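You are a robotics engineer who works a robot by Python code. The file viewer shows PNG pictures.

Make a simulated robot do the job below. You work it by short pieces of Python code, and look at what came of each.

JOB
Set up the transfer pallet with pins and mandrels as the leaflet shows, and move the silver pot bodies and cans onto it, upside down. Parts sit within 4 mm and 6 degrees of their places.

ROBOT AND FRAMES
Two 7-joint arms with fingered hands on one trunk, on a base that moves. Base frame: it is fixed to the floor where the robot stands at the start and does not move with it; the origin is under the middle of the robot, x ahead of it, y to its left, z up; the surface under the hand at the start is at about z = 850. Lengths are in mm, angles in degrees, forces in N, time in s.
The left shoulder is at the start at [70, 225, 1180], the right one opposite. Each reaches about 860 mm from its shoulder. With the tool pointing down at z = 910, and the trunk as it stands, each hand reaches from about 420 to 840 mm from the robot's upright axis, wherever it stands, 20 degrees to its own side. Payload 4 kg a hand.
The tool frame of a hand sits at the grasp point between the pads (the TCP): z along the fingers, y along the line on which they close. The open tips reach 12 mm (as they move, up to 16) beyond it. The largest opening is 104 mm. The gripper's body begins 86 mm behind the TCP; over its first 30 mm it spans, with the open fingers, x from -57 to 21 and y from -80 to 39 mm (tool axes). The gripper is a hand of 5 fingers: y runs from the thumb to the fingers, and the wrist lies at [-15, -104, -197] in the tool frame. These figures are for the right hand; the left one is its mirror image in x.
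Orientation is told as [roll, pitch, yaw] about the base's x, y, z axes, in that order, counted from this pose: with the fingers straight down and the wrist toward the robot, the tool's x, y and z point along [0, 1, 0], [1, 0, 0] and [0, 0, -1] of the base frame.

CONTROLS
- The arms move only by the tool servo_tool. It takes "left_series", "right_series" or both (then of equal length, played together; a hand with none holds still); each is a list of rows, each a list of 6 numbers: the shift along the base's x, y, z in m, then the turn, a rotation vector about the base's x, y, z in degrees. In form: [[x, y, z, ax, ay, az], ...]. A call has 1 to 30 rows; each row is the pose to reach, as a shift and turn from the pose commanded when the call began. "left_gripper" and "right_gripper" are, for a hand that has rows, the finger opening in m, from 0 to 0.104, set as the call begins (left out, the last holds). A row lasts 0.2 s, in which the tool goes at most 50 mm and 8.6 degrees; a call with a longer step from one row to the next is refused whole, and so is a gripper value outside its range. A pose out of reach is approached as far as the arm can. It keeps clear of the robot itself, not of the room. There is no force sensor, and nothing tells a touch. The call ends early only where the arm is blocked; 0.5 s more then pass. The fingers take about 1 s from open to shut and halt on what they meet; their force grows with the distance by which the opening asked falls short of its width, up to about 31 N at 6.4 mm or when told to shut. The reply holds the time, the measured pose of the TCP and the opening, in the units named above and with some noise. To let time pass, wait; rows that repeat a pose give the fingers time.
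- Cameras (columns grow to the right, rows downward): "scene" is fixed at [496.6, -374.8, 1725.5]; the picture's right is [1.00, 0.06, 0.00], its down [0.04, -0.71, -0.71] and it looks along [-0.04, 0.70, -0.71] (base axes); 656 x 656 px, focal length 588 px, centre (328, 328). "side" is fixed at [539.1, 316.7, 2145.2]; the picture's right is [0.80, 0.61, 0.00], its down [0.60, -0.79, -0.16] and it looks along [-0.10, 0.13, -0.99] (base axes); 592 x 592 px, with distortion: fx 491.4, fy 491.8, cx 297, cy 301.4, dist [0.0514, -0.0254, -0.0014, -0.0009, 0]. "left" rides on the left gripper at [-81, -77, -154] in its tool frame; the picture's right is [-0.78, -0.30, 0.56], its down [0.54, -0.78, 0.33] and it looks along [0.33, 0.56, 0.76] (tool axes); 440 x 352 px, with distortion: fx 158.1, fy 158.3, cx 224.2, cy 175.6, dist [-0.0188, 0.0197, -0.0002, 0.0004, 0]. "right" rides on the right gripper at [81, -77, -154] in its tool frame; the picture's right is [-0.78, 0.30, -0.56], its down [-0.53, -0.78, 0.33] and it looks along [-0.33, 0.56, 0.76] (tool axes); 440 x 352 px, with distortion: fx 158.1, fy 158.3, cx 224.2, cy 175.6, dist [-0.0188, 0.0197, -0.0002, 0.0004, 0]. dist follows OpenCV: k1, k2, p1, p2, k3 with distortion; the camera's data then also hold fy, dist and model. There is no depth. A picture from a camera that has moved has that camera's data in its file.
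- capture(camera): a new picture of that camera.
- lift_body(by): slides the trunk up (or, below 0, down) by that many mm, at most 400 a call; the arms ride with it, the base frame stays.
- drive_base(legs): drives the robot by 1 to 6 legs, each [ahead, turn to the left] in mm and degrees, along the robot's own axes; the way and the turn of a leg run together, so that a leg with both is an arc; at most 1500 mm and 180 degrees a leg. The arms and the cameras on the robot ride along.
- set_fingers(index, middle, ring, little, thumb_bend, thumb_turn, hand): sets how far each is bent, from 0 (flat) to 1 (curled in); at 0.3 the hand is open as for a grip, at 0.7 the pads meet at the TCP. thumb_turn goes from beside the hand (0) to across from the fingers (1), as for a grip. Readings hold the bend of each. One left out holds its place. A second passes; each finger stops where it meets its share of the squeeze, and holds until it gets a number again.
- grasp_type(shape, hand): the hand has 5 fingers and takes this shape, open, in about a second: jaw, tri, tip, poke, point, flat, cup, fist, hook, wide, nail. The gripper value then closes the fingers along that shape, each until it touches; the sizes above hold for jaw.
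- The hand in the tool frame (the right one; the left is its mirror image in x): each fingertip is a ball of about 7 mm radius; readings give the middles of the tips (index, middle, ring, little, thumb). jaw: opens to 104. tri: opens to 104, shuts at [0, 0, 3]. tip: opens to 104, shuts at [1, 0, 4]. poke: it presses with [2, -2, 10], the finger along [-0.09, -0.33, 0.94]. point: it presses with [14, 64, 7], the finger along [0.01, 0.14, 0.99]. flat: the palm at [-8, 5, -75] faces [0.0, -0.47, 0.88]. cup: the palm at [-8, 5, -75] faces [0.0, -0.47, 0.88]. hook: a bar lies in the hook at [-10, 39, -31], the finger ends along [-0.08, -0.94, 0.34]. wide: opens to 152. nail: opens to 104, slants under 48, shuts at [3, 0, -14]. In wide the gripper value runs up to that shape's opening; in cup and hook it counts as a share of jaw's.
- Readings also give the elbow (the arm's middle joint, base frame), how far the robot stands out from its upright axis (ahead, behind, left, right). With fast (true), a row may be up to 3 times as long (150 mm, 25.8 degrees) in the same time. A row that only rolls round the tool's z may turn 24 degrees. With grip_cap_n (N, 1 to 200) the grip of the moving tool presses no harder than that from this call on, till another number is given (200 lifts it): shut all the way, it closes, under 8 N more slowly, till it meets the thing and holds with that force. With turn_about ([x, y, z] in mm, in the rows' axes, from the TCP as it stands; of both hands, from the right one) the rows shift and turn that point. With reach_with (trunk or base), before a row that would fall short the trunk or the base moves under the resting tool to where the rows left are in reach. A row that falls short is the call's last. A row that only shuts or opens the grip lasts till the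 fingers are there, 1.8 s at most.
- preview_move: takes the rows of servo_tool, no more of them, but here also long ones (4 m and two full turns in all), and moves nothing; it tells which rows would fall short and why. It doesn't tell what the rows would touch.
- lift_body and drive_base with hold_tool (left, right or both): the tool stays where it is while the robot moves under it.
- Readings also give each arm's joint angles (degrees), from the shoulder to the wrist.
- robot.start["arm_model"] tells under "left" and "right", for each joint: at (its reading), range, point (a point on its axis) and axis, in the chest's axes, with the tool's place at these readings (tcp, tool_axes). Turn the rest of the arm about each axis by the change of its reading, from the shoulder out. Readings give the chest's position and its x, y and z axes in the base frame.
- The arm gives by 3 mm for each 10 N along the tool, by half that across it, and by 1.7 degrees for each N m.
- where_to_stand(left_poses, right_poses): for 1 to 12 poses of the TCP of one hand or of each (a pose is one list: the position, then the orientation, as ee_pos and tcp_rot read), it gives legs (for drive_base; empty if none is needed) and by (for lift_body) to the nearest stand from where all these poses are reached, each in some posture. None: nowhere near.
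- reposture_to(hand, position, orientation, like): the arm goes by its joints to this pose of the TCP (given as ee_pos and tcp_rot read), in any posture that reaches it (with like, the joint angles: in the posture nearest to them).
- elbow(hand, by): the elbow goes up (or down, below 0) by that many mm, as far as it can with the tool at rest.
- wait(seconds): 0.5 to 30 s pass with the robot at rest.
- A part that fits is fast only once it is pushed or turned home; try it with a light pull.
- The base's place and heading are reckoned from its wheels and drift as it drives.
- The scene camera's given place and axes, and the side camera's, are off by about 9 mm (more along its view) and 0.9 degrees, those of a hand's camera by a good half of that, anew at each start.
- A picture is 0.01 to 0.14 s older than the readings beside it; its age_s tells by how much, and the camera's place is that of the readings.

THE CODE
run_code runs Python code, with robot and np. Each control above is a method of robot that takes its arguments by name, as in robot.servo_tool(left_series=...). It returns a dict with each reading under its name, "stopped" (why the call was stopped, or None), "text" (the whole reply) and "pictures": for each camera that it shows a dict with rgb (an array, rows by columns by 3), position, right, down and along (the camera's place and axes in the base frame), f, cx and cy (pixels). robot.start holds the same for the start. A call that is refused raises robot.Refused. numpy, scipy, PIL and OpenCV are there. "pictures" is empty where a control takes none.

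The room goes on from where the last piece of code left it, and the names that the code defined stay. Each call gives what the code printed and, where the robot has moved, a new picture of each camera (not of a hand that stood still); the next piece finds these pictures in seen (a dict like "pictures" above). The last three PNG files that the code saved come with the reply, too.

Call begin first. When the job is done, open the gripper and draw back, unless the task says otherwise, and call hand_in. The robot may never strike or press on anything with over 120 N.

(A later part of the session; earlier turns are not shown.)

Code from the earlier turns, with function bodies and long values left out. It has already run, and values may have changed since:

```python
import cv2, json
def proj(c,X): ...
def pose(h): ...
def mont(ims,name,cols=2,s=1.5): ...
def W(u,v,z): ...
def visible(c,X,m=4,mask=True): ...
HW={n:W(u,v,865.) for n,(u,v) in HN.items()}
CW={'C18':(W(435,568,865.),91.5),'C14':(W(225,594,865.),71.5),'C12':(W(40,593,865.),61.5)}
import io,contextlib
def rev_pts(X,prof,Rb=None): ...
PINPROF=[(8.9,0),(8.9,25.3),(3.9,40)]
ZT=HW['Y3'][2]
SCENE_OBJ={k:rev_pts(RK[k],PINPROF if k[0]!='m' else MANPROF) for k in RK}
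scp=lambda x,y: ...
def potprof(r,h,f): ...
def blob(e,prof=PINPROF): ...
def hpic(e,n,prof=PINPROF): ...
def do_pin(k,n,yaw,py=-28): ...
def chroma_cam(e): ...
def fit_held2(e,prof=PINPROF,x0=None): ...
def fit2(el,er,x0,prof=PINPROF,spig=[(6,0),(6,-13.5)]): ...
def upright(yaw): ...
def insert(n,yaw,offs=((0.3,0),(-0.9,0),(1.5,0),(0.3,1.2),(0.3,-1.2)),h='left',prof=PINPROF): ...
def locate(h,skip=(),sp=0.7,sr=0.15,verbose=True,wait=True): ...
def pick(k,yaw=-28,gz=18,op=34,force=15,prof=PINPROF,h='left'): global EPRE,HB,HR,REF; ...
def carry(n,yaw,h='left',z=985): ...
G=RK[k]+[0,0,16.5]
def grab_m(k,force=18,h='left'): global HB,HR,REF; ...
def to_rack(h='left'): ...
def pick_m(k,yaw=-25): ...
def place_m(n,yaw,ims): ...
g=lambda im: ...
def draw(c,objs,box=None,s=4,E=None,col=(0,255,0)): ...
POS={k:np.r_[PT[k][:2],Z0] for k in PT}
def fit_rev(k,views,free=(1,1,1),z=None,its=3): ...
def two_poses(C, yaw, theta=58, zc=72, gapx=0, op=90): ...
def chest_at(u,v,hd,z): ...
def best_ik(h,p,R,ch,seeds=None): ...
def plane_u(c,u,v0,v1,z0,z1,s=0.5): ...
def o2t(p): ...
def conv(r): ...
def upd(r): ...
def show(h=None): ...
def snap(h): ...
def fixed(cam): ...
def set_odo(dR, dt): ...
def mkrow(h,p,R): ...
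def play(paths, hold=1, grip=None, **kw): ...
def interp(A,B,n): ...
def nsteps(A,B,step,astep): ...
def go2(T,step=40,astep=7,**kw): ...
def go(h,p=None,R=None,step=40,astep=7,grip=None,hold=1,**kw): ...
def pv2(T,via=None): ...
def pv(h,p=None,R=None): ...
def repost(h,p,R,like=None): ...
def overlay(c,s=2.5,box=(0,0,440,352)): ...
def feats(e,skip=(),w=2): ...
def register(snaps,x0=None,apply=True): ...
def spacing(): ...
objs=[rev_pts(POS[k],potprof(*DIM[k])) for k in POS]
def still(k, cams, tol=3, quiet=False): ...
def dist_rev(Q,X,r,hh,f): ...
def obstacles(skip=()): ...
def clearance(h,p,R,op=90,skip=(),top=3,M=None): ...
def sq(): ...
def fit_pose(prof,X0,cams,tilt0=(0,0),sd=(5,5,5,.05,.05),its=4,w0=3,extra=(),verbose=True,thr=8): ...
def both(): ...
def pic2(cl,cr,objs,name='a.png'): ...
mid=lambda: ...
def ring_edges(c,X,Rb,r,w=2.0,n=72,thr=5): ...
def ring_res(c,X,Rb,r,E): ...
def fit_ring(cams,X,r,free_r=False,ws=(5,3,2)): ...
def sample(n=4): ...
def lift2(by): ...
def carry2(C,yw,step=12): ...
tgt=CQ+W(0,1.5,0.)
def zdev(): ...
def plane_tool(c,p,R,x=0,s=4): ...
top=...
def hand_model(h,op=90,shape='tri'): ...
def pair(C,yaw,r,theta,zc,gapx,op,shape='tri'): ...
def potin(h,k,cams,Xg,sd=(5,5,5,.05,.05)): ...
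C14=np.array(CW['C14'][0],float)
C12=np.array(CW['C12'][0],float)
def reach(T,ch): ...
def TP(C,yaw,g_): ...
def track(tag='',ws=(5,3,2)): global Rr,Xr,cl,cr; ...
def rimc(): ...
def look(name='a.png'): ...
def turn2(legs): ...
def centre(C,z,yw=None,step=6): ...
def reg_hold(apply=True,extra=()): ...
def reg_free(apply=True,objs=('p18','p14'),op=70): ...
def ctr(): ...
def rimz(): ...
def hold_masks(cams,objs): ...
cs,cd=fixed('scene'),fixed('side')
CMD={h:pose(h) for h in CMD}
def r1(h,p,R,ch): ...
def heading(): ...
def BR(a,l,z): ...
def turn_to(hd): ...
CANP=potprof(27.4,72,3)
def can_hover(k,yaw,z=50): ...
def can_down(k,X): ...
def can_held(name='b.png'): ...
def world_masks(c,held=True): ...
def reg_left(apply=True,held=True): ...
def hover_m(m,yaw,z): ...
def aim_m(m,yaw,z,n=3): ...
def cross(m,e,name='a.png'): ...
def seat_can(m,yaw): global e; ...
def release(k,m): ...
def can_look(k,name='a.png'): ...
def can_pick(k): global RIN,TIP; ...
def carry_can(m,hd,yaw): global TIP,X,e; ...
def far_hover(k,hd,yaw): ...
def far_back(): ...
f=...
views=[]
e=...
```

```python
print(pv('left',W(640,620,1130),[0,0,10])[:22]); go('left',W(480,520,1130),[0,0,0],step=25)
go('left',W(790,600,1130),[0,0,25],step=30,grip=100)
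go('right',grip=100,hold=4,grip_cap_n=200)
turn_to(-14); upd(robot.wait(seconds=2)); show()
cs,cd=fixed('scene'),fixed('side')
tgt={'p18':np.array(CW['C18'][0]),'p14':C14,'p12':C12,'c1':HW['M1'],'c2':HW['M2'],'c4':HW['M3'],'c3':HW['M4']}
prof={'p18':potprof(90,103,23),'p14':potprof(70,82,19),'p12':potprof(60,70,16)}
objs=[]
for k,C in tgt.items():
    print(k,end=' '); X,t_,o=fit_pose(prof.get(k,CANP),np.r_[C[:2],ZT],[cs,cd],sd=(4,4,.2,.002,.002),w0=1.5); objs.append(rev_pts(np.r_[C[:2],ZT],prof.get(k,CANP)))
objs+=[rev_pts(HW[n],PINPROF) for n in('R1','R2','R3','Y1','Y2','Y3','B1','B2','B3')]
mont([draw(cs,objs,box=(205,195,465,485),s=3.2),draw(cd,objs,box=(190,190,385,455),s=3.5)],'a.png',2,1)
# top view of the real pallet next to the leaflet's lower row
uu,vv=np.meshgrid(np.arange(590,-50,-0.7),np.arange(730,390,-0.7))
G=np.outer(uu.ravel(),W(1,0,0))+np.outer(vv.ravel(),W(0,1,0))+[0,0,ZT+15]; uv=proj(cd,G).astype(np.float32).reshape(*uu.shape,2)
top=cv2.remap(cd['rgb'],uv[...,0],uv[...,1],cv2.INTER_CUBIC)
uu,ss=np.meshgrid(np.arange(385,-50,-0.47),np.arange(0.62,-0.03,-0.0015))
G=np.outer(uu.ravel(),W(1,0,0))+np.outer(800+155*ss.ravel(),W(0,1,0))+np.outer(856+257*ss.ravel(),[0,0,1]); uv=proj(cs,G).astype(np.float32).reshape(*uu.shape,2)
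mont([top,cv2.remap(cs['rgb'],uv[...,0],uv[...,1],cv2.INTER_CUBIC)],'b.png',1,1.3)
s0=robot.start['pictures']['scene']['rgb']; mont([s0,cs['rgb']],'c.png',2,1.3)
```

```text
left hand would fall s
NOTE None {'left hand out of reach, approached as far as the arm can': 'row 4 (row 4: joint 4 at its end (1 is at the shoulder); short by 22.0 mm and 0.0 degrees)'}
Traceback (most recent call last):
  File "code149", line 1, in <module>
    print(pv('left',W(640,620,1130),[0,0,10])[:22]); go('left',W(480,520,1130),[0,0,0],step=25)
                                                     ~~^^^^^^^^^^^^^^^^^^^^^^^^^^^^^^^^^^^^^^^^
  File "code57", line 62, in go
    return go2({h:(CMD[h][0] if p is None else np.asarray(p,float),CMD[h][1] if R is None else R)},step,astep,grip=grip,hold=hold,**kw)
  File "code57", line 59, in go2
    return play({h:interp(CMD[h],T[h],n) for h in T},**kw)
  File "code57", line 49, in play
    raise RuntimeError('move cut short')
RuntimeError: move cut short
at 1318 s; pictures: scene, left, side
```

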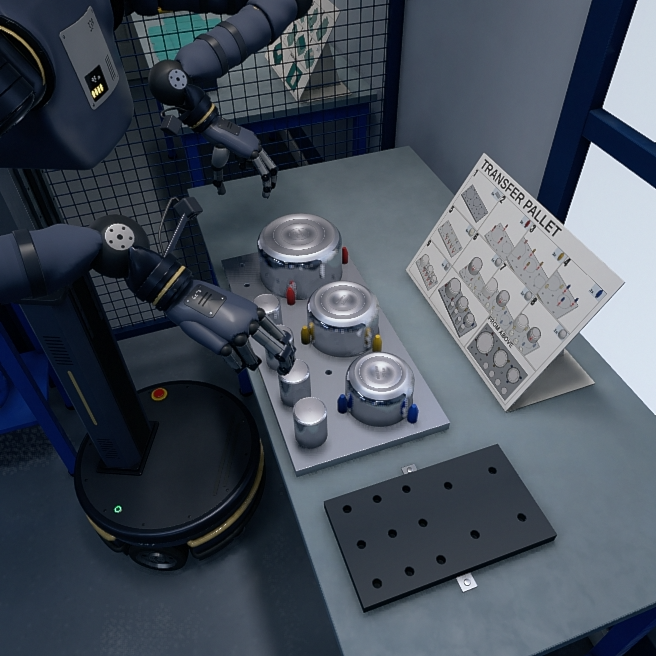

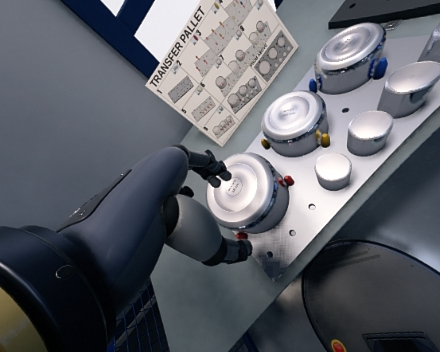

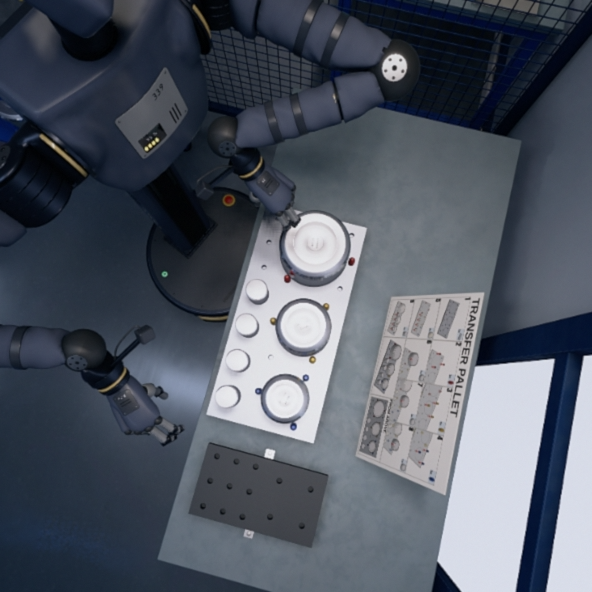

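```python
show()
for p,R in [((490,660,1090),[0,0,5]),((640,760,1080),[0,0,15]),((820,770,1080),[0,0,30])]:
    t=pv('left',W(*p),R); print(t[:60])
    if not t.startswith('every'): break
    go('left',W(*p),R,step=30,grip=100)
show()
```

```text
left uvz [ 436.3  472.2 1103.1] [-0.5  0.   0.5] gap 70.5 q [  84.   19. -116.  144.   36. -103.  130.] elb uvz [ 643.  642. 1369.]
right uvz [ -25.2  387.7 1144.5] [ 10.3 -14.8 -26.7] gap 59.2 q [ 122.  105. -143.  136.   19.  -54.   84.] elb uvz [  12.  -48. 1357.]
every row is in reach
left fingertips at the last pose, as n
every row is in reach
left fingertips at the last pose, as n
every row is in reach
left fingertips at the last pose, as n
left uvz [ 818.8  771.2 1080. ] [ 0.6 -0.1 29.9] gap 96.4 q [  93.   95. -118.  111.   42.  -48.   71.] elb uvz [ 996.  445. 1399.]
right uvz [ -25.6  388.1 1144.5] [ 10.2 -14.8 -26.7] gap 59.2 q [ 123.  105. -144.  136.   19.  -54.   84.] elb uvz [  13.  -51. 1357.]
at 1324 s; pictures: scene, left, side
```

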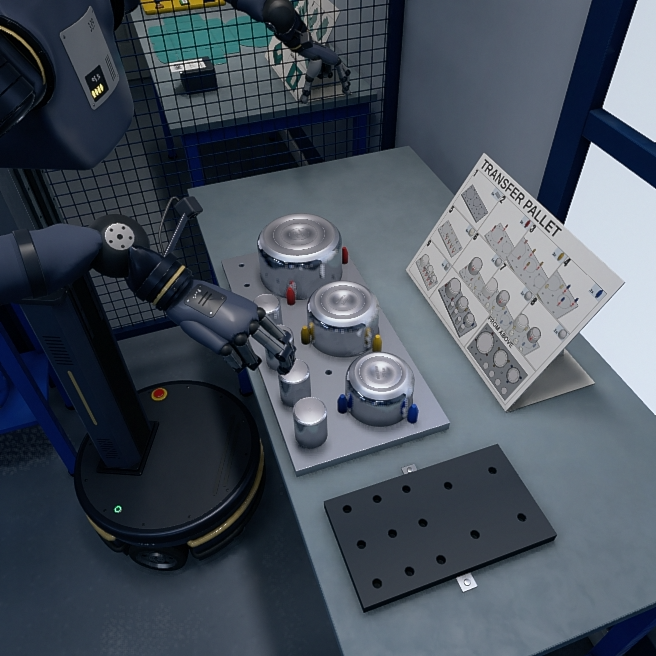

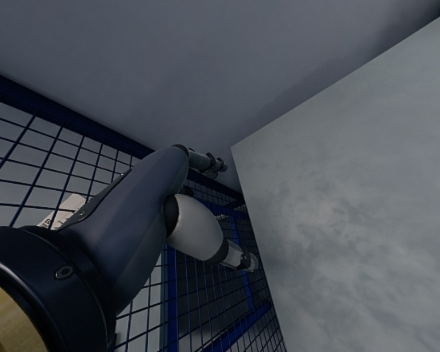

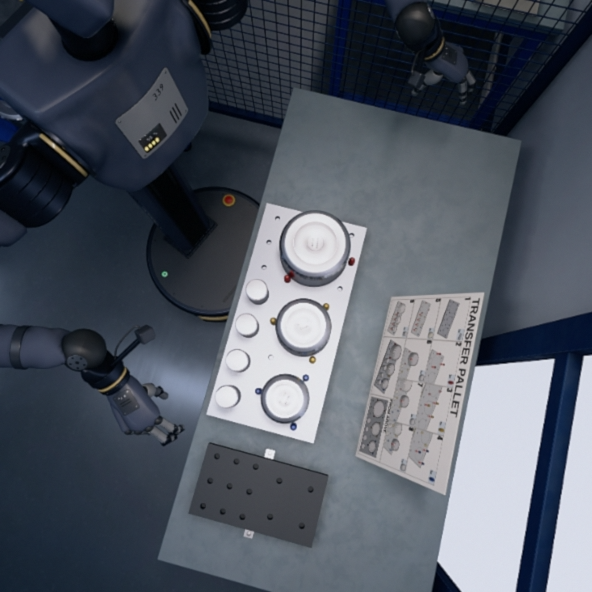

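```python
go('right',grip=100,hold=4,grip_cap_n=200)
turn_to(-15); upd(robot.wait(seconds=2)); show()
cs,cd=fixed('scene'),fixed('side')
tgt={'p18':np.array(CW['C18'][0]),'p14':C14,'p12':C12,'c1':HW['M1'],'c2':HW['M2'],'c4':HW['M3'],'c3':HW['M4']}
prof={'p18':potprof(90,103,23),'p14':potprof(70,82,19),'p12':potprof(60,70,16)}
objs=[]
for k,C in tgt.items():
    print(k,end=' '); X,t_,o=fit_pose(prof.get(k,CANP),np.r_[C[:2],ZT],[cs,cd],sd=(4,4,.2,.002,.002),w0=1.5); objs.append(rev_pts(np.r_[C[:2],ZT],prof.get(k,CANP)))
objs+=[rev_pts(HW[n],PINPROF) for n in('R1','R2','R3','Y1','Y2','Y3','B1','B2','B3')]
mont([draw(cs,objs,box=(205,195,465,485),s=3.2),draw(cd,objs,box=(190,190,385,455),s=3.5)],'a.png',2,1)
uu,vv=np.meshgrid(np.arange(590,-50,-0.7),np.arange(730,390,-0.7))
G=np.outer(uu.ravel(),W(1,0,0))+np.outer(vv.ravel(),W(0,1,0))+[0,0,ZT+15]; uv=proj(cd,G).astype(np.float32).reshape(*uu.shape,2)
top=cv2.remap(cd['rgb'],uv[...,0],uv[...,1],cv2.INTER_CUBIC)
uu,ss=np.meshgrid(np.arange(385,-50,-0.47),np.arange(0.62,-0.03,-0.0015))
G=np.outer(uu.ravel(),W(1,0,0))+np.outer(800+155*ss.ravel(),W(0,1,0))+np.outer(856+257*ss.ravel(),[0,0,1]); uv=proj(cs,G).astype(np.float32).reshape(*uu.shape,2)
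mont([top,cv2.remap(cs['rgb'],uv[...,0],uv[...,1],cv2.INTER_CUBIC)],'b.png',1,1.3)
s0=robot.start['pictures']['scene']['rgb']; mont([s0,cs['rgb']],'c.png',2,1.3)
```

```text
dev right [-1.9 -6.1  1.5  0.3  0.1  0.1]
turned -13.41 chest [ 514.1  160.5 1410.2] dt None None {}
left uvz [ 669.9  827.  1079.9] [ 0.4 -0.1 16.4] gap 96.4 q [  93.   95. -118.  111.   42.  -48.   71.] elb uvz [ 917.  548. 1399.]
right uvz [ -64.2  255.2 1144.3] [ 10.2 -14.7 -40.3] gap 101.0 q [ 123.  106. -143.  136.   19.  -54.   84.] elb uvz [  77. -162. 1356.]
p18 fit uvz [435.4 572.9 870.8] vs guess [-0.6 -0.1  0. ] tilt [-0.1 -0. ] sd [0.1 0.2 0.2] inl [0.85, 0.97]
p14 fit uvz [231.1 597.4 869.6] vs guess [ 0.1 -1.  -1.2] tilt [-1.3 -1.8] sd [0.2 0.3 0.3] inl [0.85, 0.98]
p12 fit uvz [ 51.4 597.5 868.7] vs guess [ 0.5 -1.3 -2.1] tilt [-0. -0.] sd [0.1 0.2 0.3] inl [0.82, 0.97]
c1 fit uvz [289.7 458.9 870.8] vs guess [-0.8  0.4  0.1] tilt [0.2 0. ] sd [0.2 0.3 0.2] inl [0.83, 0.96]
c2 fit uvz [202.2 458.  868.8] vs guess [ 1.8 -0.6 -2. ] tilt [-0.1 -0. ] sd [0.2 0.3 0.4] inl [0.99, 0.94]
c4 fit uvz [111.5 459.7 868.4] vs guess [ 1.   0.9 -2.4] tilt [-0.1  0. ] sd [0.1 0.3 0.4] inl [0.94, 0.94]
c3 fit uvz [ 19.7 459.3 868.2] vs guess [-0.8  0.3 -2.6] tilt [-2. -0.] sd [0.1 0.3 0.4] inl [0.96, 0.94]
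at 1329 s; pictures: scene, right, left, side, a.png, b.png, c.png
```

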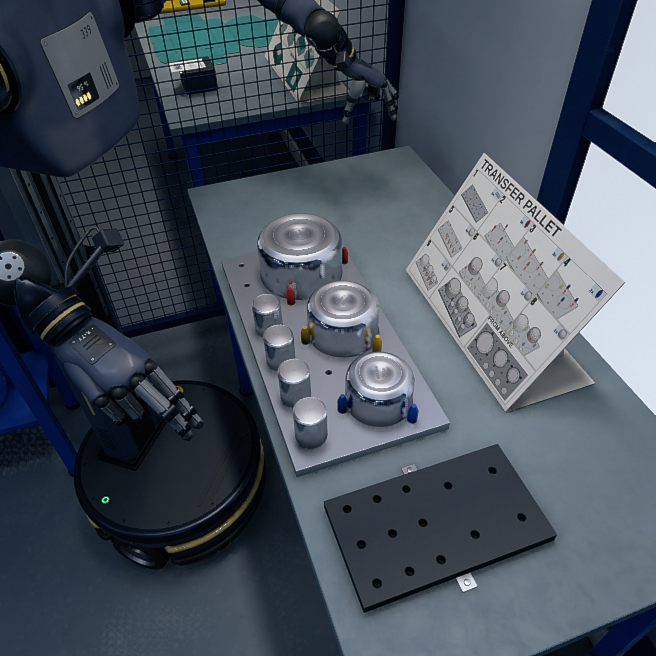

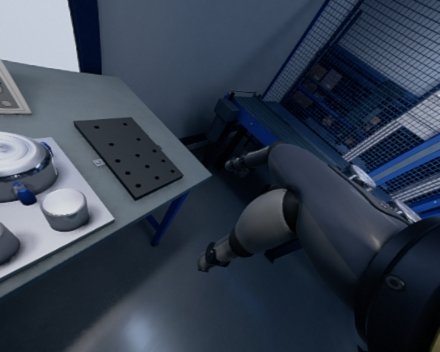

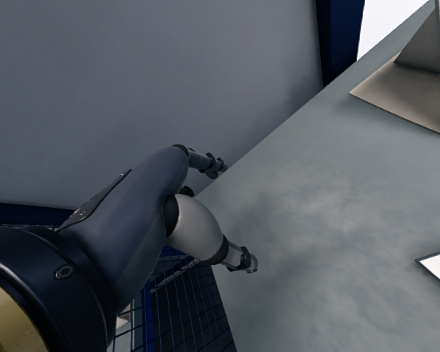

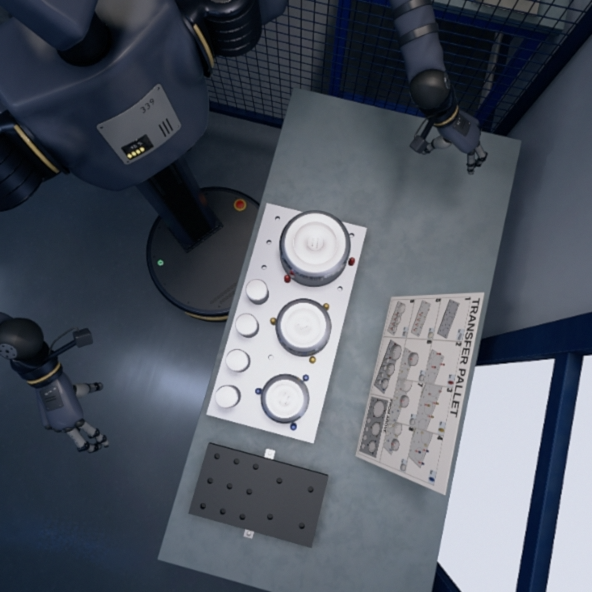

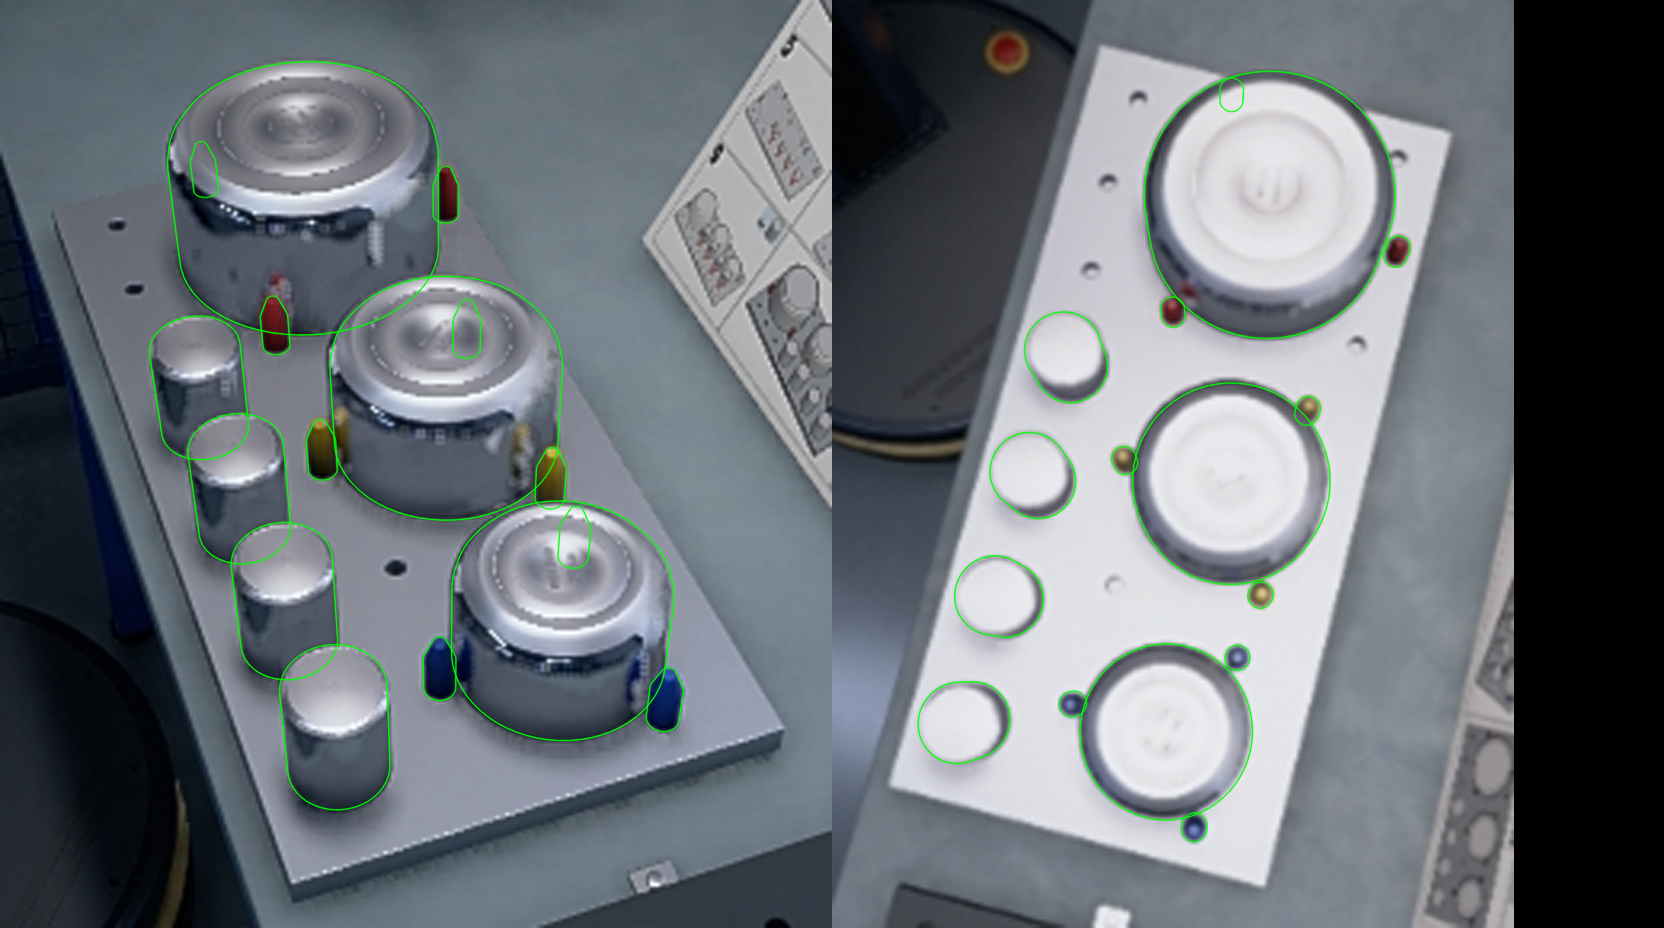

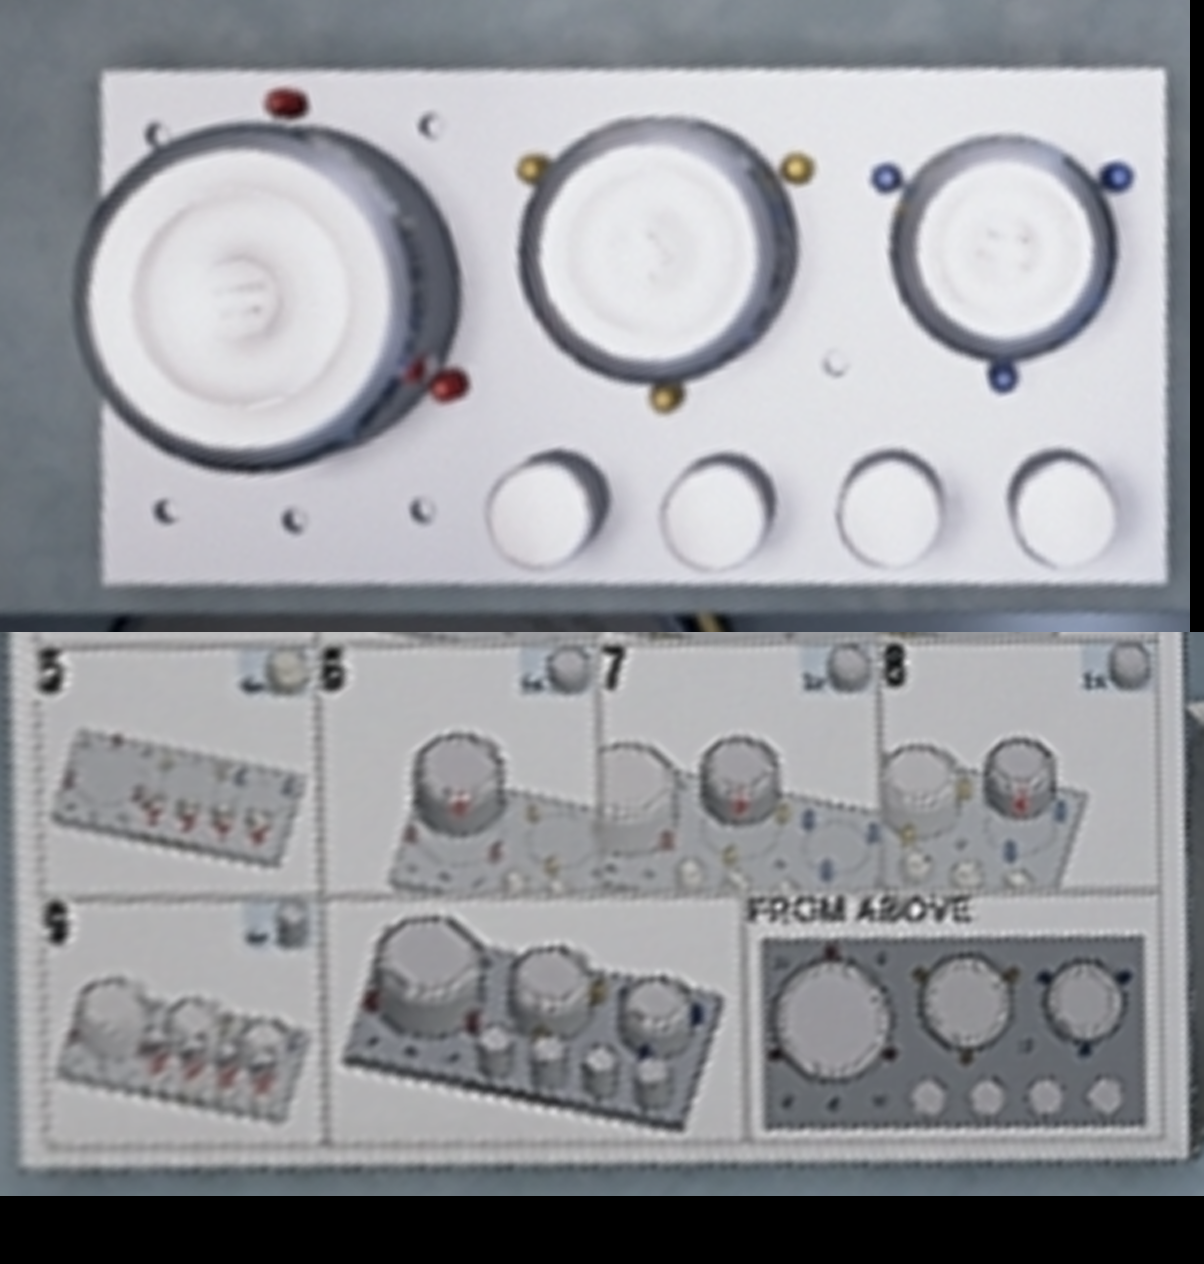

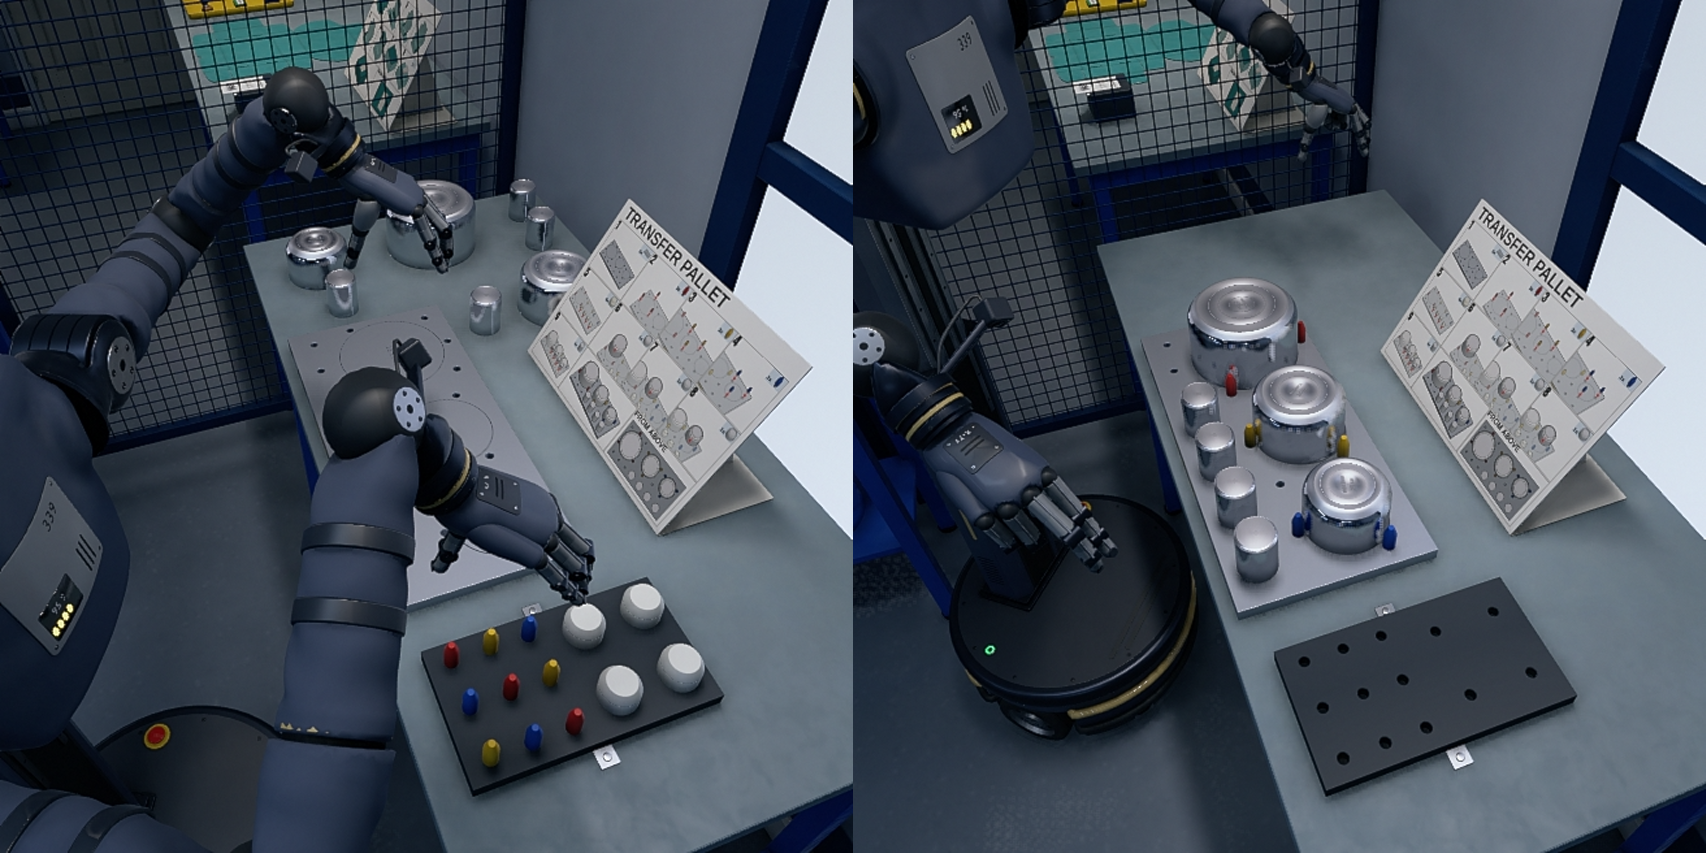

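Request:
hand_in()

```text
Handed in.
```

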